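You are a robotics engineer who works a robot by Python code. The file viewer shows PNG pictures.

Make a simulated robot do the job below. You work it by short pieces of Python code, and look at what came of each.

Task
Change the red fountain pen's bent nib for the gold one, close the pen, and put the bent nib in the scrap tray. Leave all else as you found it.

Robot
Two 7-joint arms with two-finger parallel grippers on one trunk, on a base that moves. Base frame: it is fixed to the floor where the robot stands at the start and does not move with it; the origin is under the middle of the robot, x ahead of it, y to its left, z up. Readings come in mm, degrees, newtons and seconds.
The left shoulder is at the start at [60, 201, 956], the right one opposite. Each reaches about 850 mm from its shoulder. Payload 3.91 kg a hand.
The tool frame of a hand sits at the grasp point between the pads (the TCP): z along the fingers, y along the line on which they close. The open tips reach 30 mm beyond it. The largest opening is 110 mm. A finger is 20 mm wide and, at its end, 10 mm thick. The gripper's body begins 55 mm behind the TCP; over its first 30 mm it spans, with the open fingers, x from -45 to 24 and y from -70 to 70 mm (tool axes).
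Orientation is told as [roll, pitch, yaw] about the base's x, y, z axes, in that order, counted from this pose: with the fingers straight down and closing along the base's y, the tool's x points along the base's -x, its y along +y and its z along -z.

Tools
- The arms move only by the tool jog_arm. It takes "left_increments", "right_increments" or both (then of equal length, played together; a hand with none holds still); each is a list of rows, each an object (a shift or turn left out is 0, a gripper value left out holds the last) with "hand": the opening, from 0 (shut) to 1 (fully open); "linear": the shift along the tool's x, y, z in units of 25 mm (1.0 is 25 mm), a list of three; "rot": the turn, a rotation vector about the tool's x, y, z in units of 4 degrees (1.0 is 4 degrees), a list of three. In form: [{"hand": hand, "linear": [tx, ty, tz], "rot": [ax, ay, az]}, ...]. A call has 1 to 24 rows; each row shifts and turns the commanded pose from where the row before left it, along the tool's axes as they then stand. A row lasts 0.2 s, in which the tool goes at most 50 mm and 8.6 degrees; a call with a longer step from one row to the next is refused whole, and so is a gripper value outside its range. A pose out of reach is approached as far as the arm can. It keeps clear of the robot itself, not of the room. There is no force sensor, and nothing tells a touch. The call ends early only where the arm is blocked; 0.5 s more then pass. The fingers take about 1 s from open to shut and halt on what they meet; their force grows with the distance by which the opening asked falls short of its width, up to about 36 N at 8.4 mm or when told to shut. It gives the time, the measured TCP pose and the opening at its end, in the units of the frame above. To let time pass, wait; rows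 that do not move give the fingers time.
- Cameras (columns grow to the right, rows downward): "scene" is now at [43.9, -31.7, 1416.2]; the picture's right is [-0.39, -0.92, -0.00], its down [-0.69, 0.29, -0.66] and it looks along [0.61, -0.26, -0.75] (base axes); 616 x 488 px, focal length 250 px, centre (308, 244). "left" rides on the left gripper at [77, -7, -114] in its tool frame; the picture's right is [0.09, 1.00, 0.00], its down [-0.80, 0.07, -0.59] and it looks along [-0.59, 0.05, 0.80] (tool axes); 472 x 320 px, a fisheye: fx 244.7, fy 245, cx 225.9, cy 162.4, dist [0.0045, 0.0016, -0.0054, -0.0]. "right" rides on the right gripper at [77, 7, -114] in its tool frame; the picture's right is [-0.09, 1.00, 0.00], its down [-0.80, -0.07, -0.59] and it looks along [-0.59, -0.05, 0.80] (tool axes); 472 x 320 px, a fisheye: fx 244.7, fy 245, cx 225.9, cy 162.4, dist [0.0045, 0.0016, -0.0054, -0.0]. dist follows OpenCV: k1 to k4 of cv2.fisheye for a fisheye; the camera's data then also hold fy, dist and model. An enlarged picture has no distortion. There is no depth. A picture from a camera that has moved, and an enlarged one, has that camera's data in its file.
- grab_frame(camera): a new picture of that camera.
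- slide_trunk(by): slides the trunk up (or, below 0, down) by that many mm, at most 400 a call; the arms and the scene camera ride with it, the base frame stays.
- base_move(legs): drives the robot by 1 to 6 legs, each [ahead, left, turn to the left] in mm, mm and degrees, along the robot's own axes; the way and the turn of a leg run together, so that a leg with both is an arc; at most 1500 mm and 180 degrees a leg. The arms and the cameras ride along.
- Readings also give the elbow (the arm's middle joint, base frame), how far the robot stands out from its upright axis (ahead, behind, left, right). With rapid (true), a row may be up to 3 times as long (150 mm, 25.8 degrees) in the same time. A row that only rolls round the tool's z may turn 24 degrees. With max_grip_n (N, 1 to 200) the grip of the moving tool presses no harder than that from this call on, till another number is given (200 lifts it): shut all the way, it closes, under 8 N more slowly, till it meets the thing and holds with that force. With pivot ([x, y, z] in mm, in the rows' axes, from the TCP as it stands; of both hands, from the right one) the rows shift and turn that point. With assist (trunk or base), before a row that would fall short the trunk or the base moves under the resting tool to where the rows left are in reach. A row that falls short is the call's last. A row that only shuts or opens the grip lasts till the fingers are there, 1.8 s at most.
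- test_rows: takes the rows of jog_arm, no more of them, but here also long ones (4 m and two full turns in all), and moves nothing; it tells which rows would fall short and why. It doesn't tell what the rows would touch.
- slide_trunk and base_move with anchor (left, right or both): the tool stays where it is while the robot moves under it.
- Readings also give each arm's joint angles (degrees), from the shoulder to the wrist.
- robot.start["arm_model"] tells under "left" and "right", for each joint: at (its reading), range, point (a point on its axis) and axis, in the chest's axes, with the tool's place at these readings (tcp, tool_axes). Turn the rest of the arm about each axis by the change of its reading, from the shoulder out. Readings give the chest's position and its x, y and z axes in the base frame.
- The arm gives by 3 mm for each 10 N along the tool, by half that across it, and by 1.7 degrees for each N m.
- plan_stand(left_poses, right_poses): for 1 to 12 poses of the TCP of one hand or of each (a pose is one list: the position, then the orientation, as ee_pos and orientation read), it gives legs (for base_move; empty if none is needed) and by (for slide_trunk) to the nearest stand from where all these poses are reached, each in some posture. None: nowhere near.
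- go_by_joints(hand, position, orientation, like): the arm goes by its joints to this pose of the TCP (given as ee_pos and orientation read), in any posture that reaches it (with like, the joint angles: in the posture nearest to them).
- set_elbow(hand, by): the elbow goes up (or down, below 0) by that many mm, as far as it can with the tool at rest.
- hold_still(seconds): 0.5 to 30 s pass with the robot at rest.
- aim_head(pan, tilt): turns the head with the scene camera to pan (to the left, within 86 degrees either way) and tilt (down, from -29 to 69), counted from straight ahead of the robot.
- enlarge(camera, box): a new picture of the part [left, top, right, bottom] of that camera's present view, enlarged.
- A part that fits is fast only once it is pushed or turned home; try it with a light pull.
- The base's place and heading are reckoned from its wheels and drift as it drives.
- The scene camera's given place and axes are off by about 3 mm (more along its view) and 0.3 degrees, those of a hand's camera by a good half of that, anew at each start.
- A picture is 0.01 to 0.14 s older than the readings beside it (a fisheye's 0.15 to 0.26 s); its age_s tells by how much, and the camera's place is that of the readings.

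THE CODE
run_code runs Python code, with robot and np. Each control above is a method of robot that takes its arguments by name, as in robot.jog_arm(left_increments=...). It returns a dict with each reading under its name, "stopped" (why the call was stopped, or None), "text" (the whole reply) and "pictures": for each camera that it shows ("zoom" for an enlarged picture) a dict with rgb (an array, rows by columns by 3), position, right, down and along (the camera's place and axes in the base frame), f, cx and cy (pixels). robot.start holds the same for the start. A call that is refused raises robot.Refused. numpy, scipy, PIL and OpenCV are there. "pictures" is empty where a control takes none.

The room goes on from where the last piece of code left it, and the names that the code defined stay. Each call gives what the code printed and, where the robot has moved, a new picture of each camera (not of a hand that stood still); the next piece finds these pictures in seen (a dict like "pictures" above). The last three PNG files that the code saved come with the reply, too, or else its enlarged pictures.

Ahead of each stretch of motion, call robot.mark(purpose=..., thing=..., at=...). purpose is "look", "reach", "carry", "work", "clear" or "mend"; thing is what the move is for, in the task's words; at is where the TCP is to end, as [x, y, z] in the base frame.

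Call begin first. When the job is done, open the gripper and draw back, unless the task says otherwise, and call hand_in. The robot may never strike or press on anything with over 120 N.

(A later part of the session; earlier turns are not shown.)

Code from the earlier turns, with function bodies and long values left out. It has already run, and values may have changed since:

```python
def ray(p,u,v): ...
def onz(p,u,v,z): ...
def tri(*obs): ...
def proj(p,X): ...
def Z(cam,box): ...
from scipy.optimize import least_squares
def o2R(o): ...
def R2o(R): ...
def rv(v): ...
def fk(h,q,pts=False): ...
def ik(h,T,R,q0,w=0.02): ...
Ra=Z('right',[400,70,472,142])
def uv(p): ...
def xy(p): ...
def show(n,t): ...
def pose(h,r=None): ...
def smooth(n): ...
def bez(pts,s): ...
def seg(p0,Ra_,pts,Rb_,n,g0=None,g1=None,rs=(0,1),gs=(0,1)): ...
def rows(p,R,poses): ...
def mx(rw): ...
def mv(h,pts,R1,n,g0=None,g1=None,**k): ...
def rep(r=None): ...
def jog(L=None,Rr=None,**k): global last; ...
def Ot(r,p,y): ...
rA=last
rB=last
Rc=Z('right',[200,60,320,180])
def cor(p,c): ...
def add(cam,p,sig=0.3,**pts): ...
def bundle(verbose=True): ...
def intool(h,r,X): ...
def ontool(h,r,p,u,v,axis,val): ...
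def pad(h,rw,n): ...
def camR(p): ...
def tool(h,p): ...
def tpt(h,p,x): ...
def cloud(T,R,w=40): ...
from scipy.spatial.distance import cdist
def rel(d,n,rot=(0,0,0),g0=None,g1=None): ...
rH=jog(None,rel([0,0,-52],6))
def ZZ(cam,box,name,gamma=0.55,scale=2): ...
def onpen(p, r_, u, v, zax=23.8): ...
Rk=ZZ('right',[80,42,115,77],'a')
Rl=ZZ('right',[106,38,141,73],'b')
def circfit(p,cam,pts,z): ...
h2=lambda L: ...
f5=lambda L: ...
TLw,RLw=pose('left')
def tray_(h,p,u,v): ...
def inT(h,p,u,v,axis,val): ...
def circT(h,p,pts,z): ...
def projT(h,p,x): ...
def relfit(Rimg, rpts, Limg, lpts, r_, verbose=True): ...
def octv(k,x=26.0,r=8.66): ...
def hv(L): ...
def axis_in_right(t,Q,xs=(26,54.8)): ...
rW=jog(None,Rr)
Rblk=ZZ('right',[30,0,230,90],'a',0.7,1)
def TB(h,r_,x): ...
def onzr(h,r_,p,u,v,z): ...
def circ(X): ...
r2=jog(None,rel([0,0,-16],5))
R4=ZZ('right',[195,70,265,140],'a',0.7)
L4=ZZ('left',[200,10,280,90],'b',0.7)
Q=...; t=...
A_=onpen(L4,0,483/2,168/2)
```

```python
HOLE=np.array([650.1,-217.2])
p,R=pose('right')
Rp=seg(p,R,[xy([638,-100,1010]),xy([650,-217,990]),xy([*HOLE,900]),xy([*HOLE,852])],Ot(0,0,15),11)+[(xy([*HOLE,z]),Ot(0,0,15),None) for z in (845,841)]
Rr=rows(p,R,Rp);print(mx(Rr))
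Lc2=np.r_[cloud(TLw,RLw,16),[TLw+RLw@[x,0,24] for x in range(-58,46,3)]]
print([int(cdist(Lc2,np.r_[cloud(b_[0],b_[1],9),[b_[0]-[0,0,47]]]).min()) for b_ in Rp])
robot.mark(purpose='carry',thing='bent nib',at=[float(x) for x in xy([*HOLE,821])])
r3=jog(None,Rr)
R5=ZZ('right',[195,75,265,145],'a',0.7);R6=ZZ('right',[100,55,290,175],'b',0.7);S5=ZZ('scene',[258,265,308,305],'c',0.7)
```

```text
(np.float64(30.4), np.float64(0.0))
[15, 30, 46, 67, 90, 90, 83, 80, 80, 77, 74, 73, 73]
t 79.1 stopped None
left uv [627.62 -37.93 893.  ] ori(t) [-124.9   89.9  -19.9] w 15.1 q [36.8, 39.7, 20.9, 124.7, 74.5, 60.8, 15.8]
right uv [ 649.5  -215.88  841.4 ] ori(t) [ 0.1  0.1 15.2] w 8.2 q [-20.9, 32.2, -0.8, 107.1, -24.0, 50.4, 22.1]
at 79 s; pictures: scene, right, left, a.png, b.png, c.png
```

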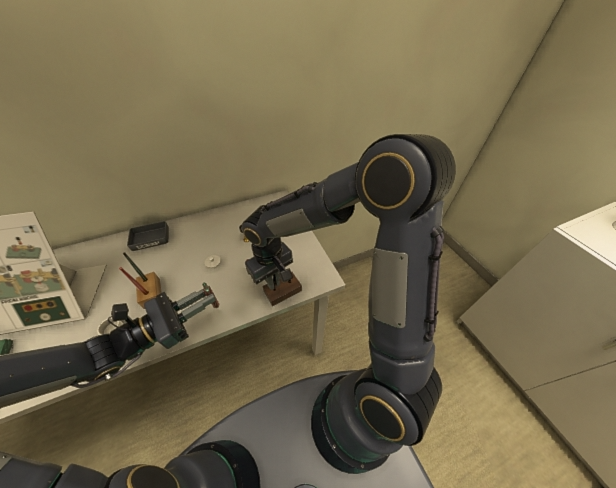

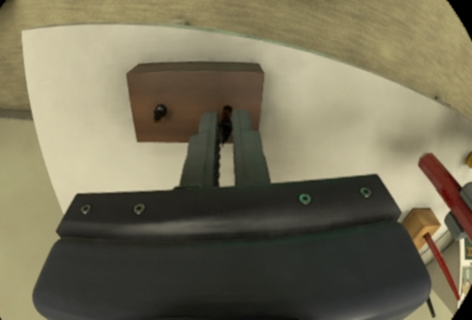

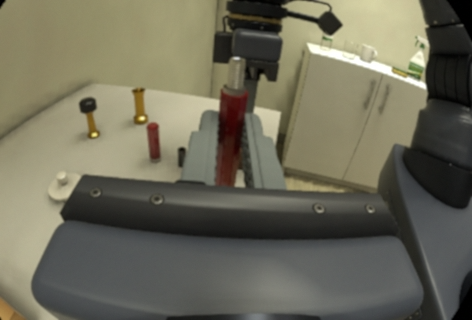

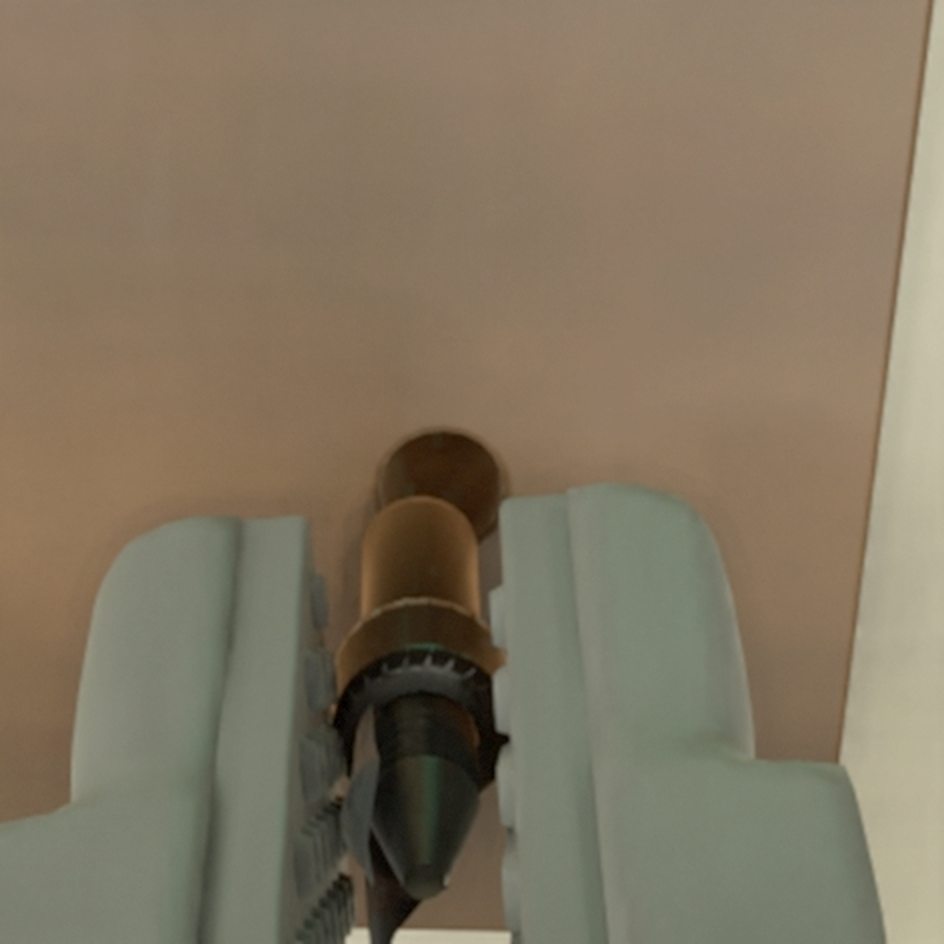

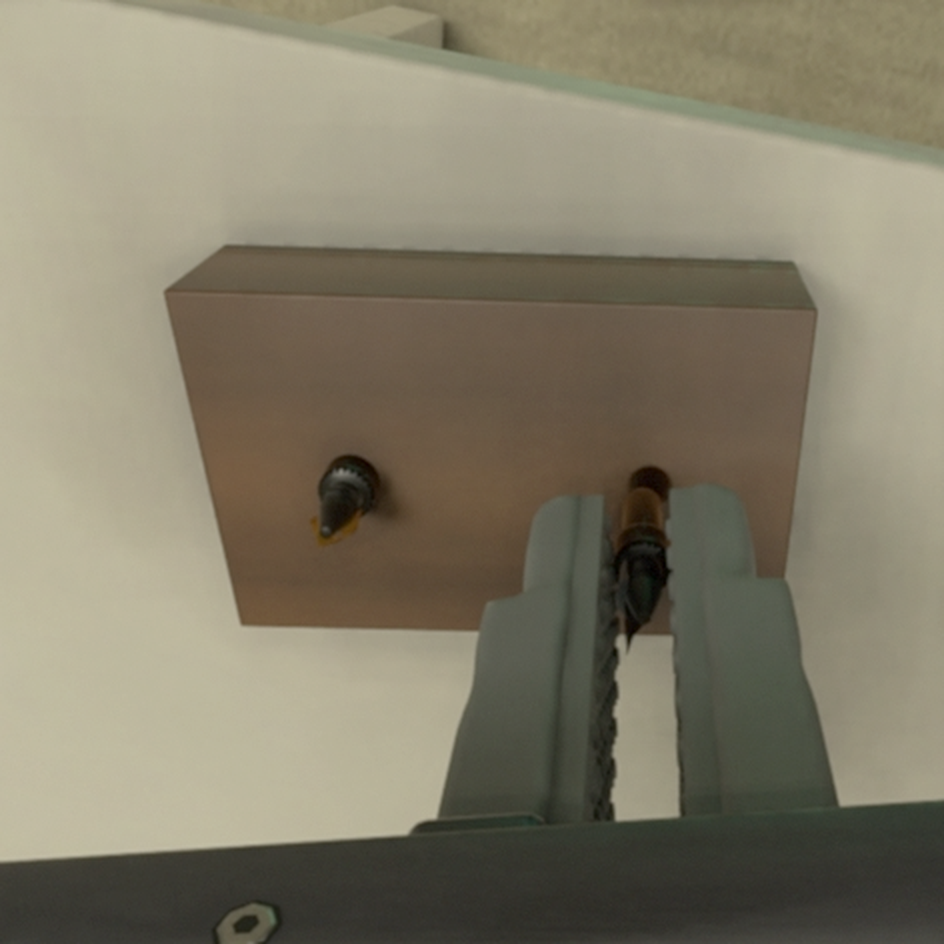

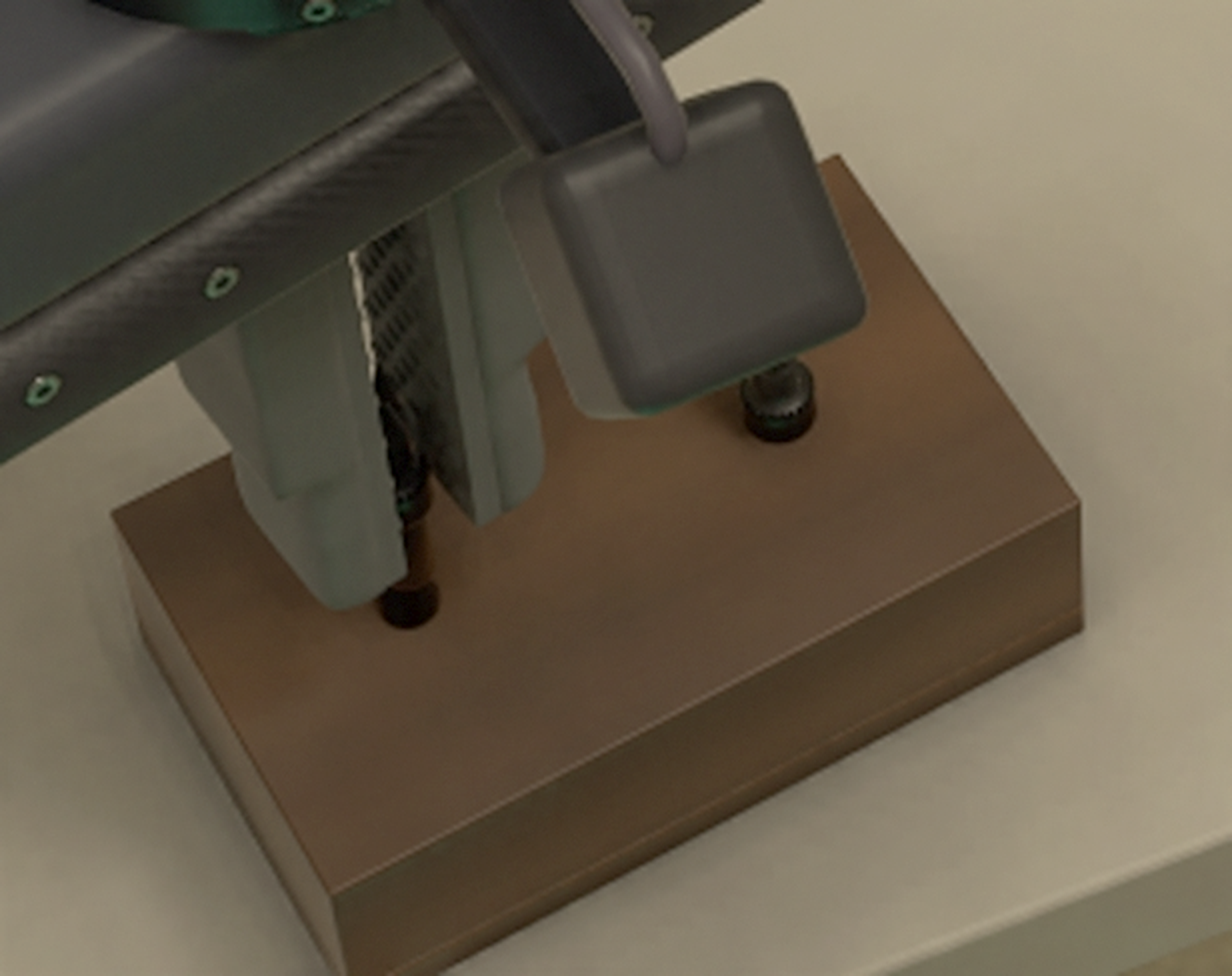

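```python
VIEWS=[(rA,Ra,dict(fr=(106,239),br=(61,362),fl=(391,179),bl=(302,317),hole=(275,267))),
(rB,Rc,dict(fr=(27,214),br=(81,395),fl=(421,126),bl=(424,329),hole=(328,255))),
(rH,Rk,dict(fr=(35,51),br=(161.5,406))),(rH,Rl,dict(fl=(350.5,67.5),bl=(418,418.5),hole=(251,249))),
(rW,Rblk,dict(fr=(6,41),fl=(448,61),bl=(448,333),br=(142,324),hole=(359.5,217.5))),
(r3,R6,dict(fr=(82.5,145.5),fl=(408.5,155),br=(120.5,312.5))),(r3,R5,dict(hole=(221,245)))]
def blockfit(VIEWS,fixdims=None):
    rs=[];[rs.append(v[0]) for v in VIEWS if not any(v[0] is q for q in rs)]
    def pts(b):
        c=b[:3];R=rv([0,0,b[3]]);L,W,hh=b[4:7]
        d=dict(fr=[-W/2,-L/2,0],fl=[-W/2,L/2,0],br=[W/2,-L/2,0],bl=[W/2,L/2,0],hole=[0,hh,0],gold=[0,-hh,0])
        return {k:xy(c+R@np.array(v)) for k,v in d.items()}
    def f(x):
        Pp=pts(x[:7]);res=[]
        for r_,p,ob in VIEWS:
            i=[k for k,q in enumerate(rs) if q is r_][0];e=x[7+6*i:13+6*i]
            T,R=pose('right',r_);T=T+e[:3];R=rv(e[3:])@R
            for n,(u,v) in ob.items():
                o,d=tray_('right',p,u,v);w=R.T@(Pp[n]-T)-o;res+=list((w-d*(w@d))/0.25)
        for i in range(len(rs)): res+=list(x[7+6*i:10+6*i]/0.7)+list(x[10+6*i:13+6*i]/0.15)
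        if fixdims: res+=[(x[4]-fixdims[0])/0.05,(x[5]-fixdims[1])/0.05]
        return np.array(res)
    s=least_squares(f,np.r_[654,-241,788,8.5,100,60,25,np.zeros(6*len(rs))])
    sd=np.sqrt(np.diag(np.linalg.inv(s.jac.T@s.jac)))
    print('block',s.x[:7],sd[:7],'cost',round(2*s.cost,1))
    e=s.x[-6:];T,R=pose('right',rs[-1]);T=T+e[:3];R=rv(e[3:])@R;Pp=pts(s.x[:7])
    out={n:R.T@(Pp[n]-T) for n in('hole','gold')};print(out,e,{n:uv(Pp[n]) for n in out});return out
blockfit(VIEWS);blockfit(VIEWS,(100,60));
for z in (52,53,54,55): print(z,circT('right',R5,h2([(380,490),(395,450),(442,431),(485,450),(502,490),(493,528)]),z))
print([inT('right',R5,u/2,v/2,2,46.5) for u,v in [(363,538),(477,535),(420,496)]])
```

```text
block [ 654.07 -240.62  787.19    8.49   99.78   59.54   25.08] [0.41 0.36 0.62 0.09 0.26 0.18 0.15] cost 26.2
{'hole': array([-1.  ,  1.17, 54.79]), 'gold': array([  4.8 , -48.65,  54.76])} [-0.15 -1.37  0.58 -0.06  0.02 -0.07] {'hole': array([ 650.37, -215.82,  787.19]), 'gold': array([ 657.78, -265.43,  787.19])}
block [ 654.36 -240.6   786.53    8.49  100.01   59.96   25.15] [0.37 0.36 0.44 0.09 0.05 0.05 0.14] cost 32.7
{'hole': array([-1.31,  1.13, 55.37]), 'gold': array([  4.54, -48.84,  55.34])} [-0.17 -1.3   0.5  -0.06  0.01 -0.04] {'hole': array([ 650.65, -215.72,  786.53]), 'gold': array([ 658.08, -265.48,  786.53])}
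52 (array([0.23, 1.26]), np.float64(7.18), 0.1)
53 (array([-0.23,  1.23]), np.float64(7.22), 0.1)
54 (array([-0.68,  1.2 ]), np.float64(7.27), 0.1)
55 (array([-1.14,  1.17]), np.float64(7.31), 0.1)
[array([ 0.35, -3.14, 46.5 ]), array([-0.01,  3.19, 46.5 ]), array([ 2.58,  0.24, 46.5 ])]
at 79 s; pictures: none, as the robot has not moved
```

```python
r4=jog(None,rel([-0.6,1.2,5.5],2)+[{}])
R7=ZZ('right',[195,75,265,145],'a',0.7);R8=Z('right',[100,55,290,175])
```

```text
t 79.8 stopped None
left uv [627.62 -37.93 893.  ] ori(t) [-125.4   89.9  -20.5] w 15.1 q [36.8, 39.7, 20.9, 124.7, 74.5, 60.8, 15.8]
right uv [ 649.03 -215.73  836.9 ] ori(t) [ 0.1  0.1 15.2] w 8.2 q [-21.0, 32.8, -0.9, 107.4, -24.2, 49.4, 22.5]
at 80 s; pictures: scene, right, a.png
```

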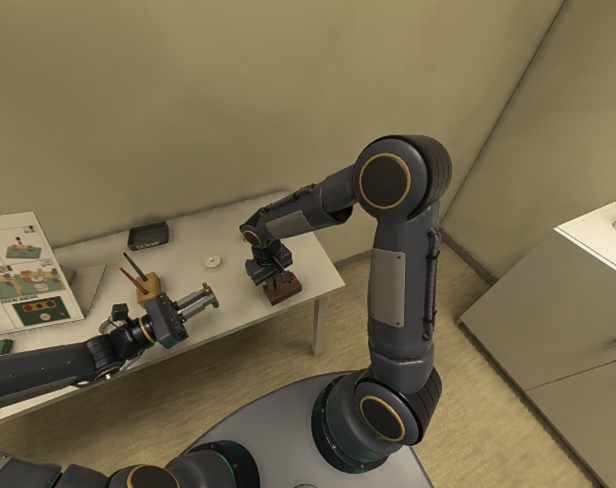

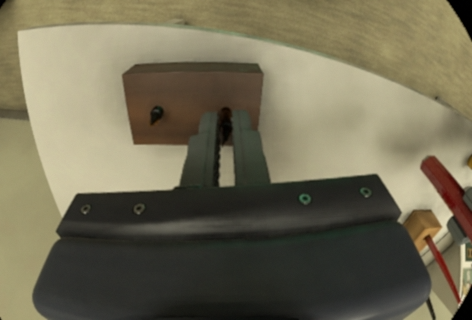

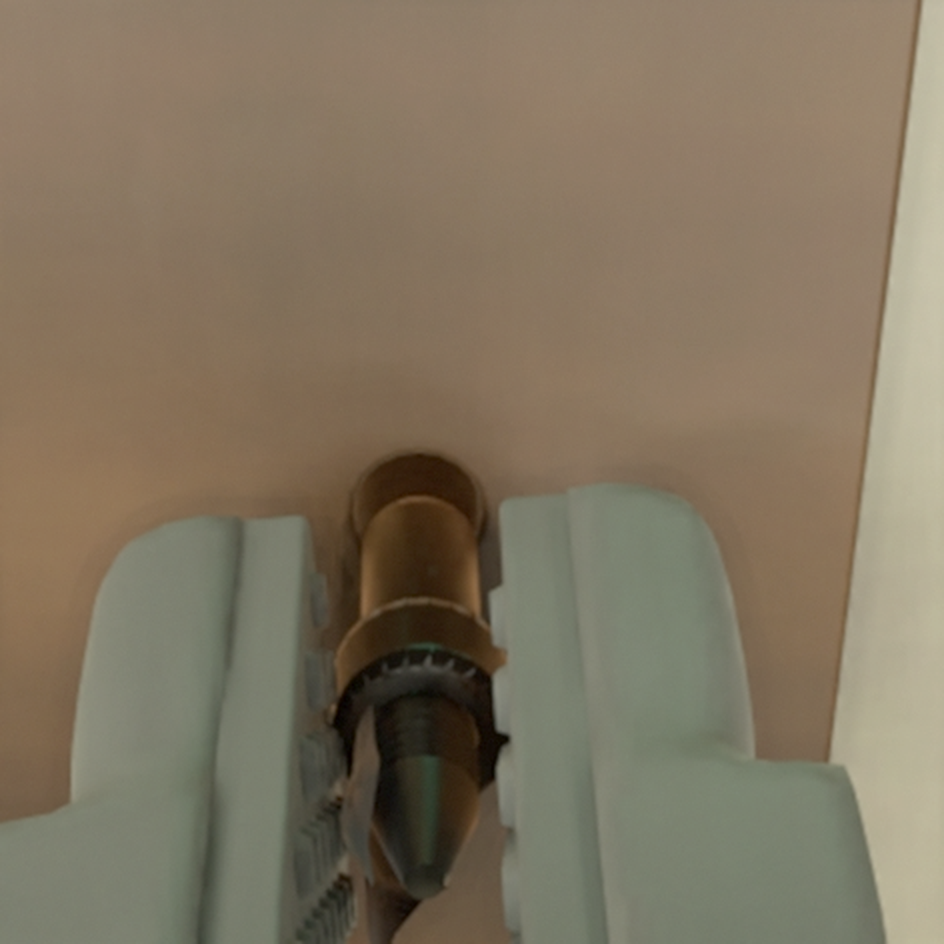

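```python
for z in (48.5,49.5): print(z,circT('right',R7,h2([(353,513),(370,472),(418,453),(465,472),(482,513)]),z))
r5=jog(None,rel([0.2,0,8],3))
R9=ZZ('right',[195,75,265,145],'a',0.7)
```

```text
48.5 (array([ 0.64, -0.07]), np.float64(7.23), 0.01)
49.5 (array([ 0.18, -0.11]), np.float64(7.27), 0.01)
t 80.7 stopped None
left uv [627.62 -37.93 893.  ] ori(t) [-125.    89.9  -19.9] w 15.1 q [36.8, 39.7, 20.9, 124.7, 74.5, 60.8, 15.8]
right uv [ 649.67 -216.35  826.5 ] ori(t) [ 0.1  0.1 15.2] w 8.2 q [-20.7, 33.9, -1.3, 108.0, -24.7, 47.9, 22.7]
at 81 s; pictures: scene, right, a.png
```

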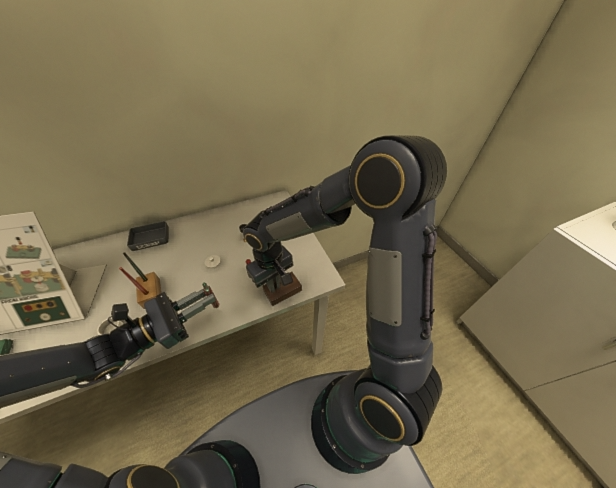

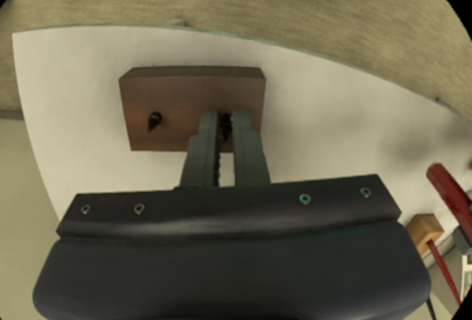

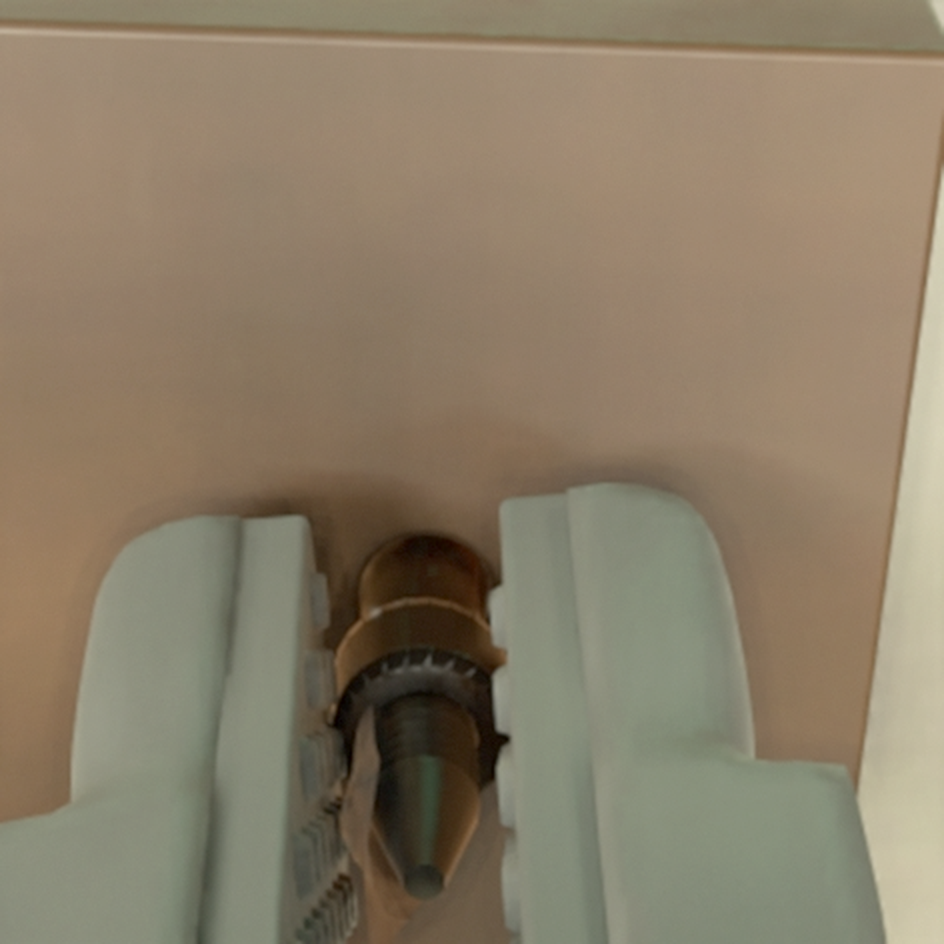

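```python
for z in (39,40,41): print(z,circT('right',R9,h2([(358,595),(375,553),(423,533),(470,551),(488,588)]),z))
r6=jog(None,rel([0,0,8.0],3)+[{},{'hand':22/110},{}])
R10=ZZ('right',[195,75,265,145],'a',0.7);R11=ZZ('right',[100,55,290,175],'b',0.7)
```

```text
39 (array([0.4 , 0.21]), np.float64(6.98), 0.01)
40 (array([-0.09,  0.17]), np.float64(7.02), 0.01)
41 (array([-0.58,  0.13]), np.float64(7.07), 0.01)
t 82.2 stopped None
left uv [627.62 -37.93 893.  ] ori(t) [-126.4   89.9  -21.5] w 15.1 q [36.8, 39.7, 20.9, 124.7, 74.5, 60.8, 15.8]
right uv [ 649.31 -215.63  821.  ] ori(t) [ 0.1  0.1 14.6] w 22.0 q [-20.7, 34.7, -1.7, 108.4, -24.9, 46.6, 23.4]
at 82 s; pictures: scene, right, a.png, b.png
```

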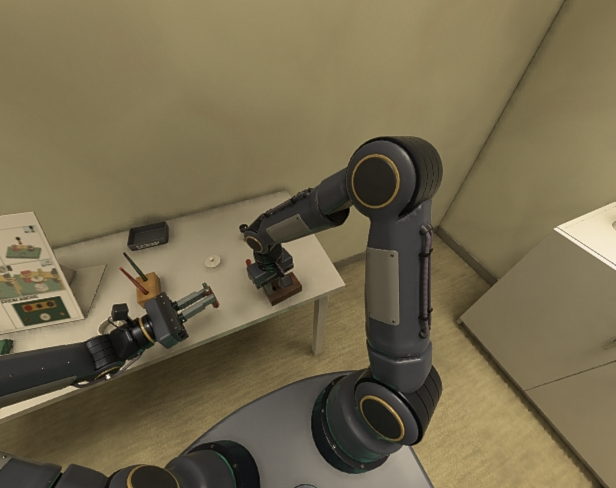

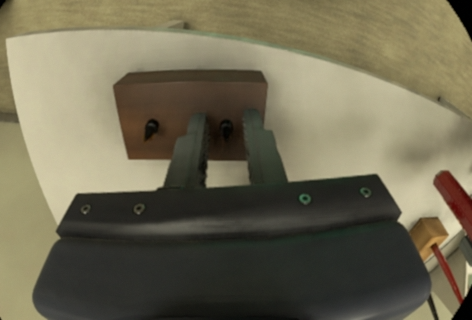

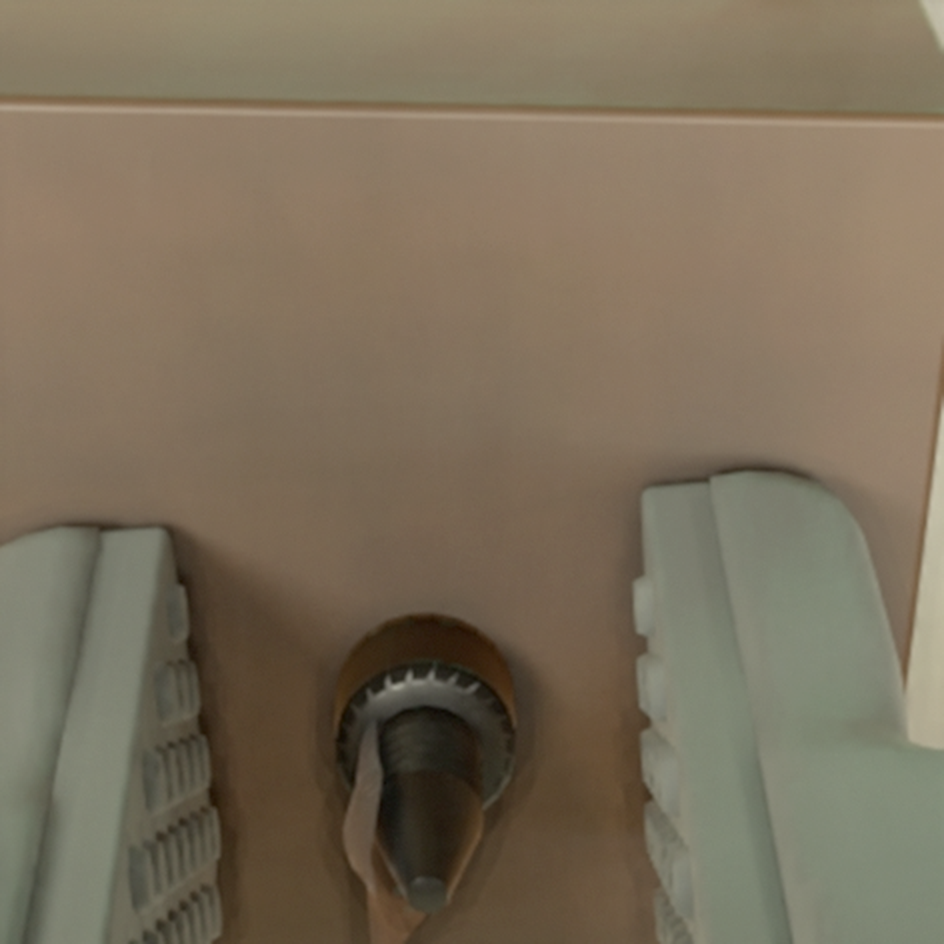

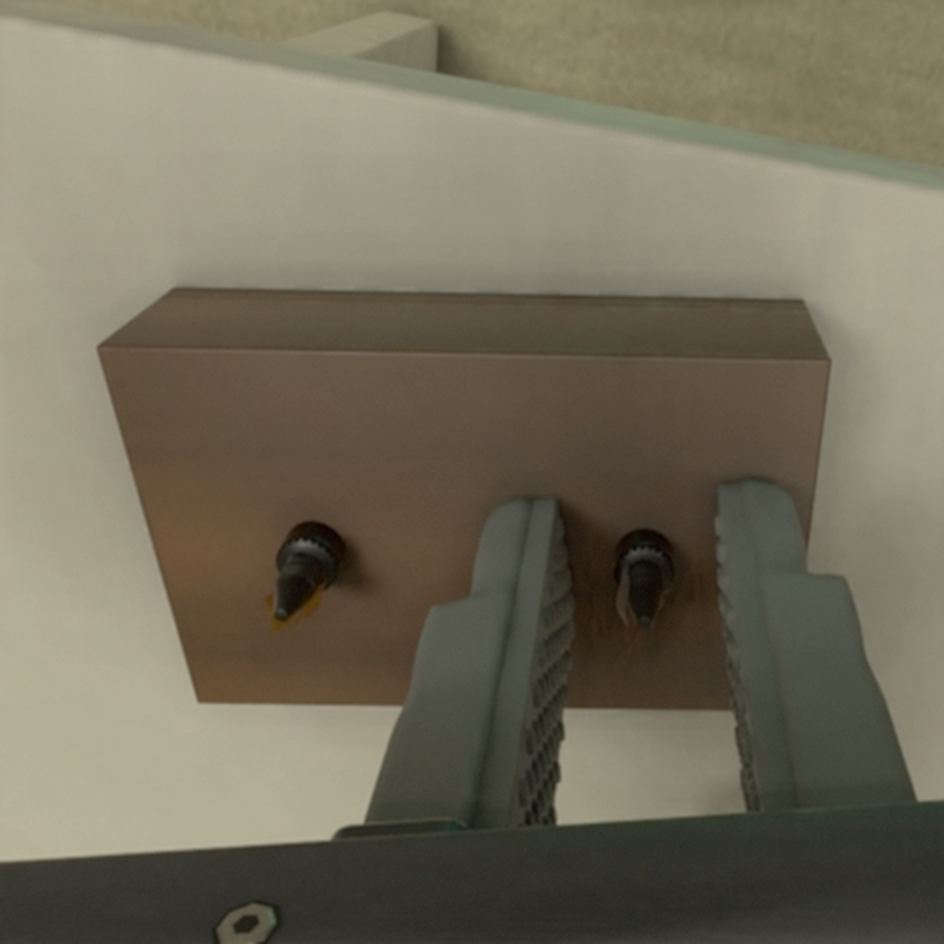

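```python
BENT=pose('right')
def fitz(img,pts,L=99.8):
    zs=np.linspace(20,60,401);d=[np.linalg.norm(inT('right',img,*pts[0],2,z)-inT('right',img,*pts[1],2,z)) for z in zs]
    return float(np.interp(L,d,zs))
zb=fitz(R11,h2([(98,347),(830,361)]));print('block top z',zb)
print('bent',circT('right',R10,h2([(335,700),(352,650),(424,613),(490,642),(515,695)]),zb))
g=circT('right',R11,h2([(290,533),(300,524),(317,521),(338,531),(347,552),(342,568)]),zb);print('gold',g)
p,R=pose('right')
G=p+R@np.array([g[0][0],g[0][1],0]);print(uv(G))
Rp=[(p+[0,0,9],R,None),(p+[0,0,24],R,None)]+[(p*(1-s)+G*s+[0,0,dz],R,None) for s,dz in [(0.06,35),(0.33,40),(0.67,40),(0.94,35),(1,24),(1,13),(1,7),(1,6)]]
Rr=rows(p,R,Rp)
robot.mark(purpose='reach',thing='gold nib',at=[float(x) for x in G])
r7=jog(None,Rr)
R12=ZZ('right',[195,75,265,145],'a',0.7);R13=ZZ('right',[160,55,350,175],'b',0.7)
```

```text
block top z 32.487866452064814
bent (array([-2.28,  0.05]), np.float64(9.39), 0.07)
gold (array([  3.38, -49.64]), np.float64(9.12), 0.08)
[ 658.55 -264.52  820.92]
t 84.5 stopped None
left uv [627.56 -38.06 893.1 ] ori(t) [-118.5   89.9  -13.4] w 15.1 q [36.8, 39.7, 20.9, 124.7, 74.5, 60.8, 15.8]
right uv [ 660.07 -265.66  827.6 ] ori(t) [ 0.1  0.1 14.6] w 22.0 q [-14.7, 31.3, -2.9, 108.2, -24.7, 47.6, 15.5]
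at 85 s; pictures: scene, right, left, a.png, b.png
```

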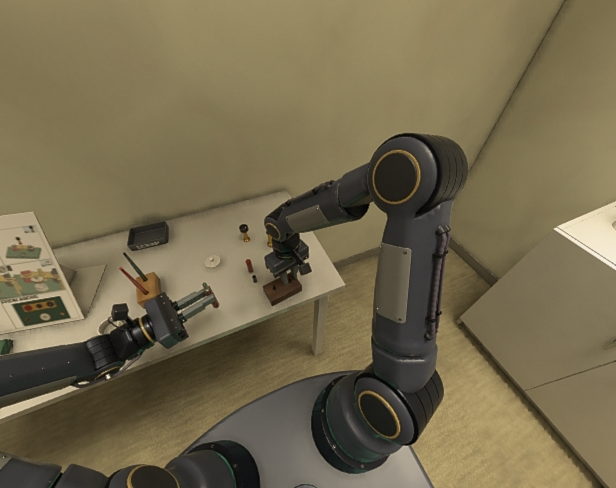

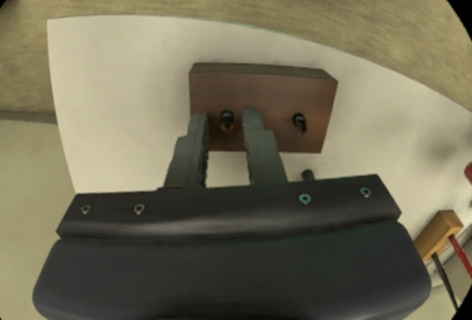

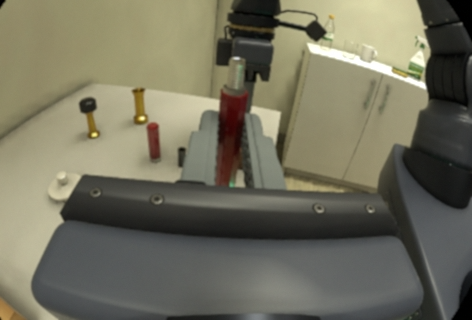

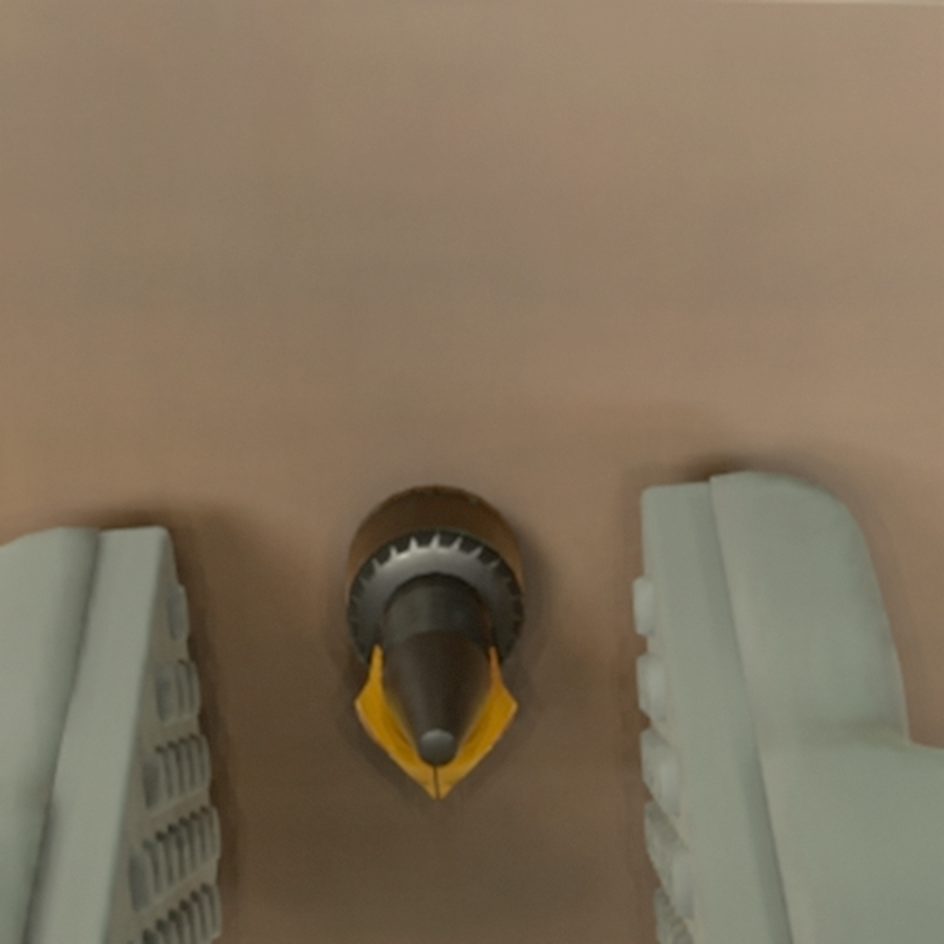

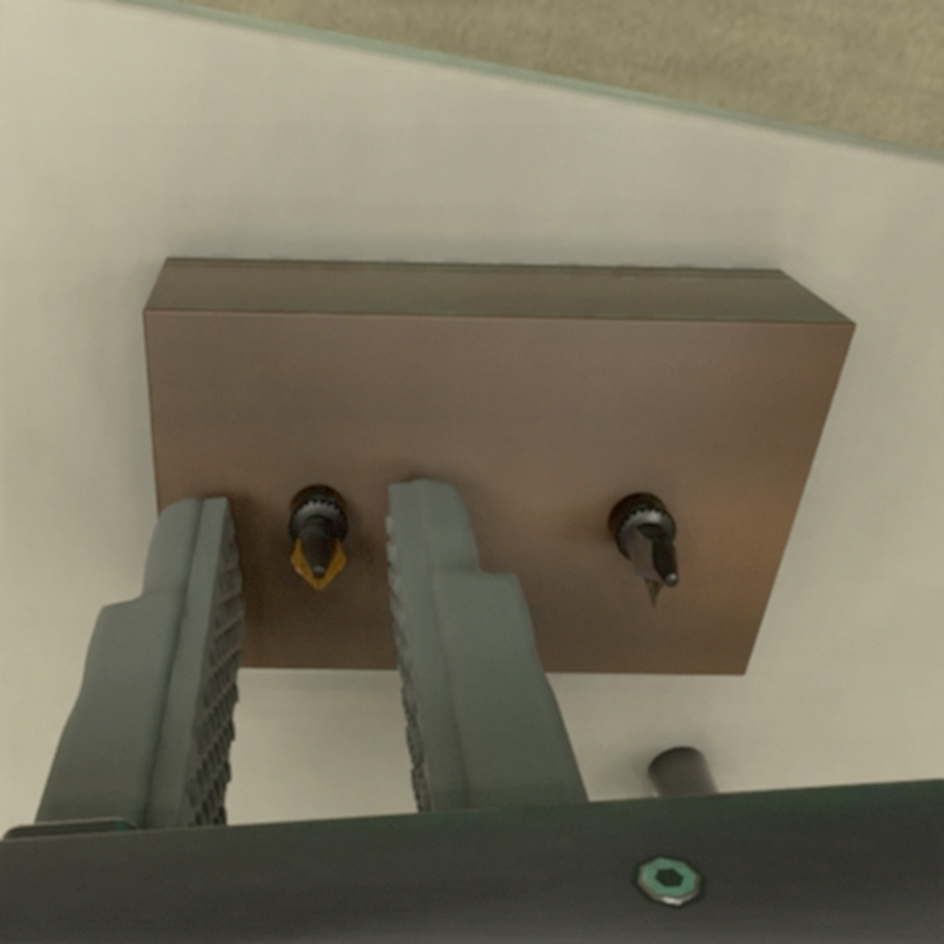

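```python
for L_ in (99.3,99.8):
    zb=fitz(R13,h2([(144,309),(855,324)]),L_);print('block top z',zb)
    print('base',circT('right',R12,h2([(350,560),(372,513),(433,486),(495,510),(521,560)]),zb))
    print('top',circT('right',R12,h2([(347,610),(368,560),(436,530),(500,555),(525,610),(508,655),(362,658)]),zb-6.3))
    print('R10',fitz(R11,h2([(98,347),(830,361)]),L_))
print('R4 held collar top',[circT('right',R9,h2([(334,722),(352,677),(420,648),(478,668)]),z) for z in (24.7,)])
print('R10 collar top',[circT('right',R10,h2([(337,742),(358,690),(427,661),(492,686),(516,740),(500,790),(350,785)]),z) for z in (24.7,26)])
```

```text
block top z 38.73940885121894
base (array([2.03, 0.99]), np.float64(9.09), 0.03)
top (array([2.51, 1.01]), np.float64(9.13), 0.04)
R10 31.762169810855845
block top z 39.50023761246999
base (array([1.67, 0.97]), np.float64(9.14), 0.03)
top (array([2.13, 0.98]), np.float64(9.18), 0.04)
R10 32.487866452064814
R4 held collar top [(array([ 0.26, -0.01]), np.float64(8.56), 0.01)]
R10 collar top [(array([-0.79,  0.26]), np.float64(9.08), 0.04), (array([-1.5 ,  0.21]), np.float64(9.16), 0.04)]
at 85 s; pictures: none, as the robot has not moved
```

```python
r8=jog(None,rel([2.4,1.0,7.0],3,g0=22,g1=13)+[{}])
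R14=ZZ('right',[195,75,265,145],'a',0.7);R15=ZZ('right',[160,55,350,175],'b',0.7)
```

```text
t 85.4 stopped None
left uv [627.53 -37.96 893.1 ] ori(t) [-121.9   89.9  -16.8] w 15.1 q [36.8, 39.7, 20.9, 124.7, 74.5, 60.8, 15.8]
right uv [ 656.84 -264.39  819.7 ] ori(t) [-0.2 -0.2 14.5] w 14.0 q [-15.2, 31.7, -3.4, 109.4, -25.5, 45.9, 16.7]
at 85 s; pictures: scene, right, left, a.png, b.png
```

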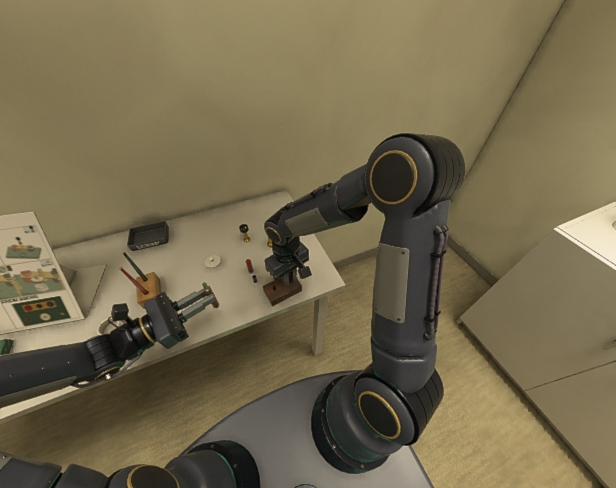

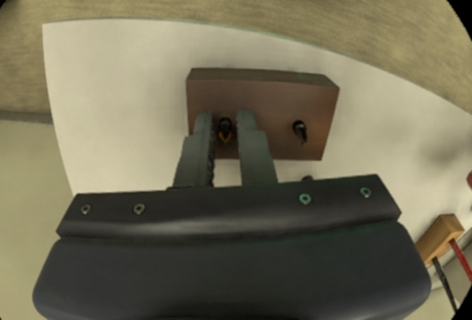

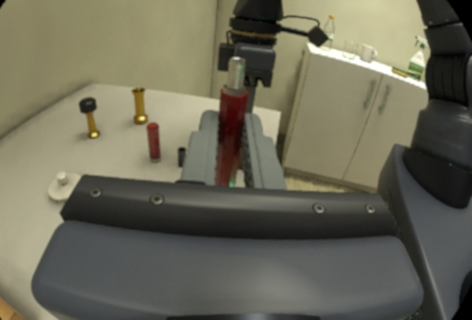

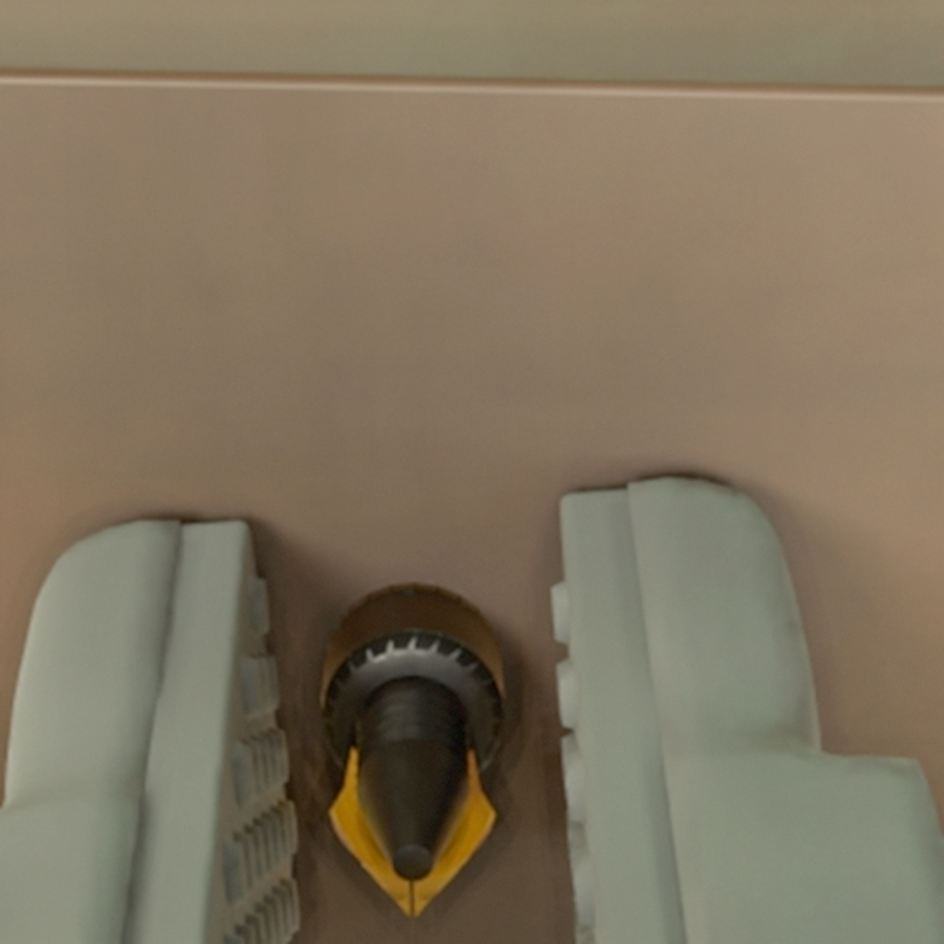

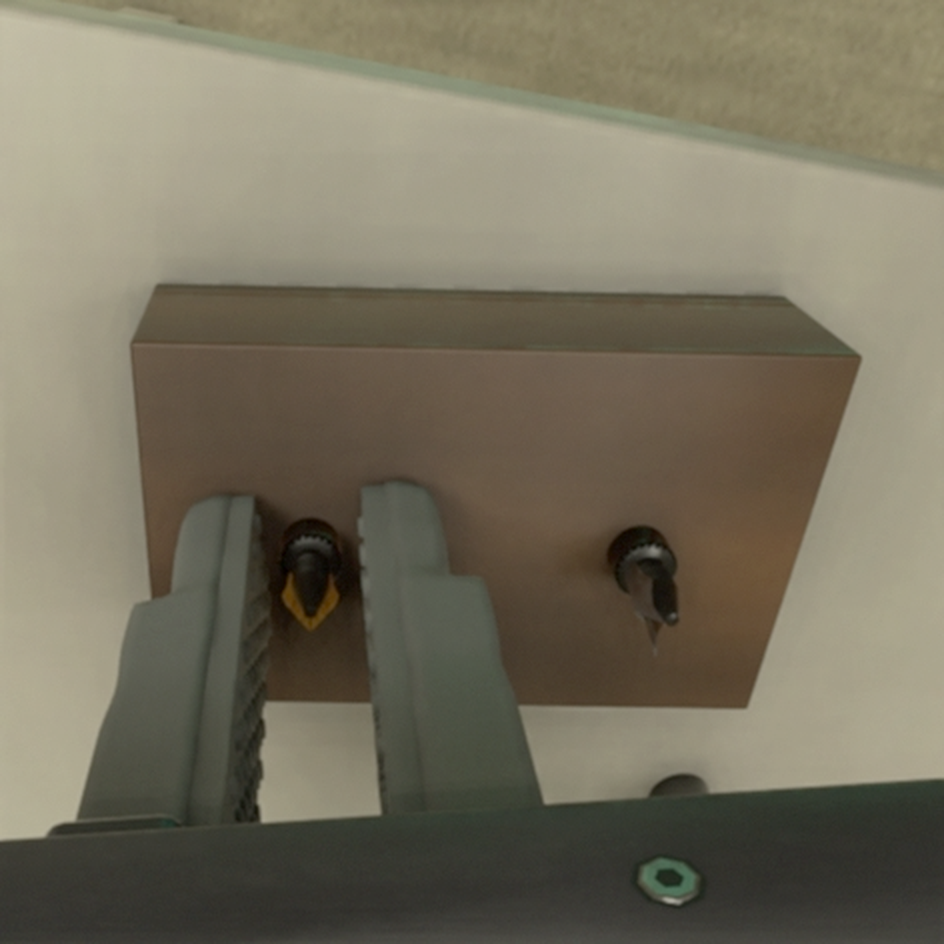

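```python
print(fitz(R15,h2([(131,343),(861,357)]),99.3))
robot.mark(purpose='reach',thing='gold nib',at=[float(x) for x in pose('right')[0]])
r9=jog(None,[{'hand':5.0/110},{},{}],max_grip_n=16)
R16=ZZ('right',[195,75,265,145],'a',0.7)
```

```text
32.12221358061691
t 86.6 stopped None
left uv [627.53 -37.96 893.  ] ori(t) [-124.    89.9  -18.9] w 15.1 q [36.8, 39.7, 20.9, 124.7, 74.5, 60.8, 15.8]
right uv [ 656.17 -265.17  819.5 ] ori(t) [-0.2  0.  14.7] w 8.2 q [-15.0, 31.8, -3.3, 109.3, -25.3, 46.1, 16.4]
at 87 s; pictures: scene, right, a.png
```

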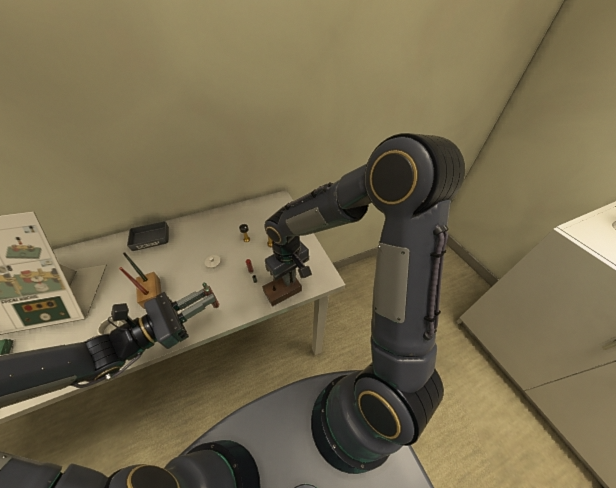

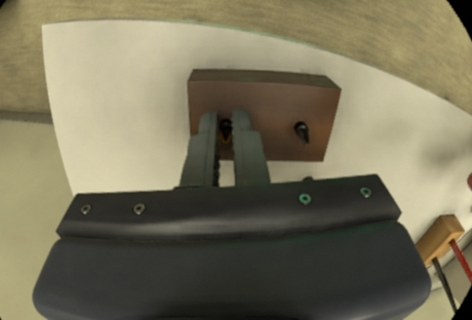

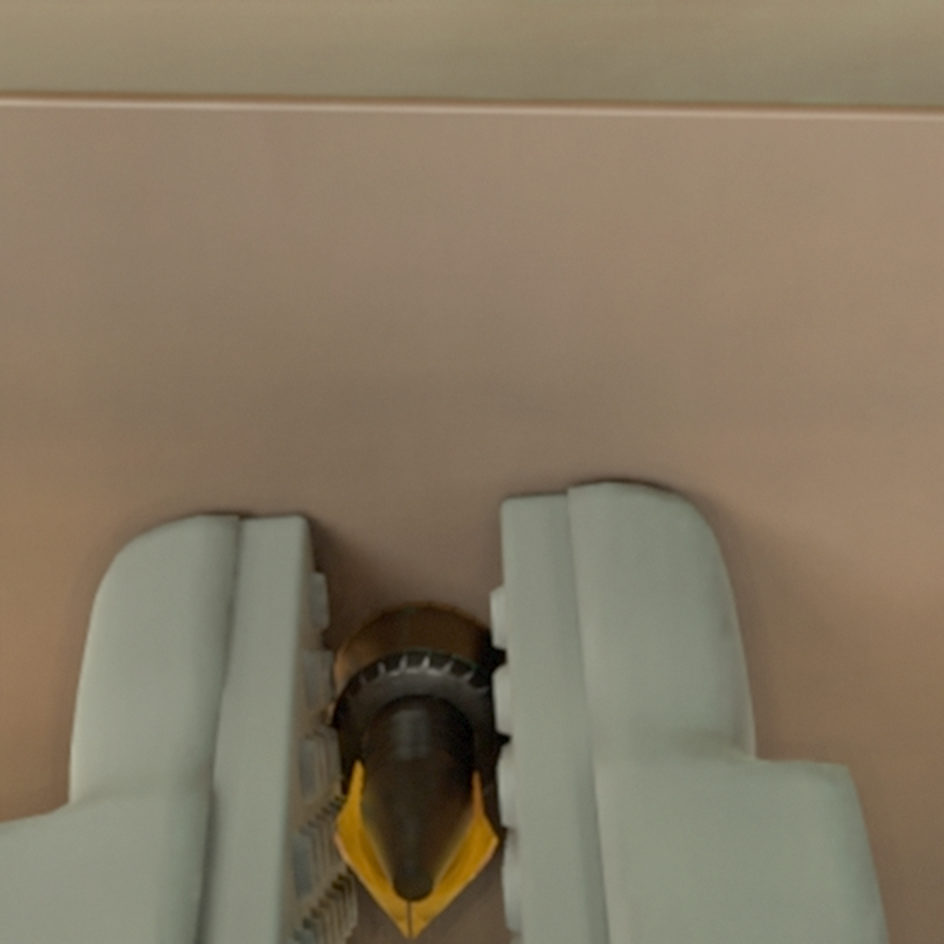

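```python
p,R=pose('right')
AX=np.array([634.4,-61.0])
Rp=[(p+[0,0,z],R,None) for z in (3,9,17,28)]+seg(p+[0,0,28],R,[xy([656,-262,980]),xy([640,-120,1045]),xy([*AX,1030]),xy([*AX,1003])],Ot(0,0,15),13)+[(xy([*AX,z]),Ot(0,0,15),None) for z in (997,993.5)]
Rr=rows(p,R,Rp);print(mx(Rr))
print([int(cdist(Lc2,np.r_[cloud(b_[0],b_[1],9),[b_[0]-[0,0,47]]]).min()) for b_ in Rp])
robot.mark(purpose='carry',thing='gold nib',at=[float(x) for x in xy([*AX,993.5])])
r10=jog(None,Rr)
R17=ZZ('right',[195,70,265,140],'a',0.7);L17=ZZ('left',[200,10,280,90],'b',0.7)
```

```text
(np.float64(37.0), np.float64(0.0))
[121, 121, 121, 121, 123, 119, 114, 113, 116, 92, 74, 58, 45, 36, 29, 23, 18, 12, 9]
t 90.8 stopped None
left uv [627.49 -37.55 893.  ] ori(t) [-135.1   89.9  -30.3] w 15.1 q [36.8, 39.8, 20.9, 124.7, 74.5, 60.7, 15.7]
right uv [633.61 -61.4  994.2 ] ori(t) [ 0.3 -0.1 15. ] w 8.2 q [-38.5, 35.5, 8.3, 80.8, -18.7, 79.2, 36.9]
at 91 s; pictures: scene, right, left, a.png, b.png
```

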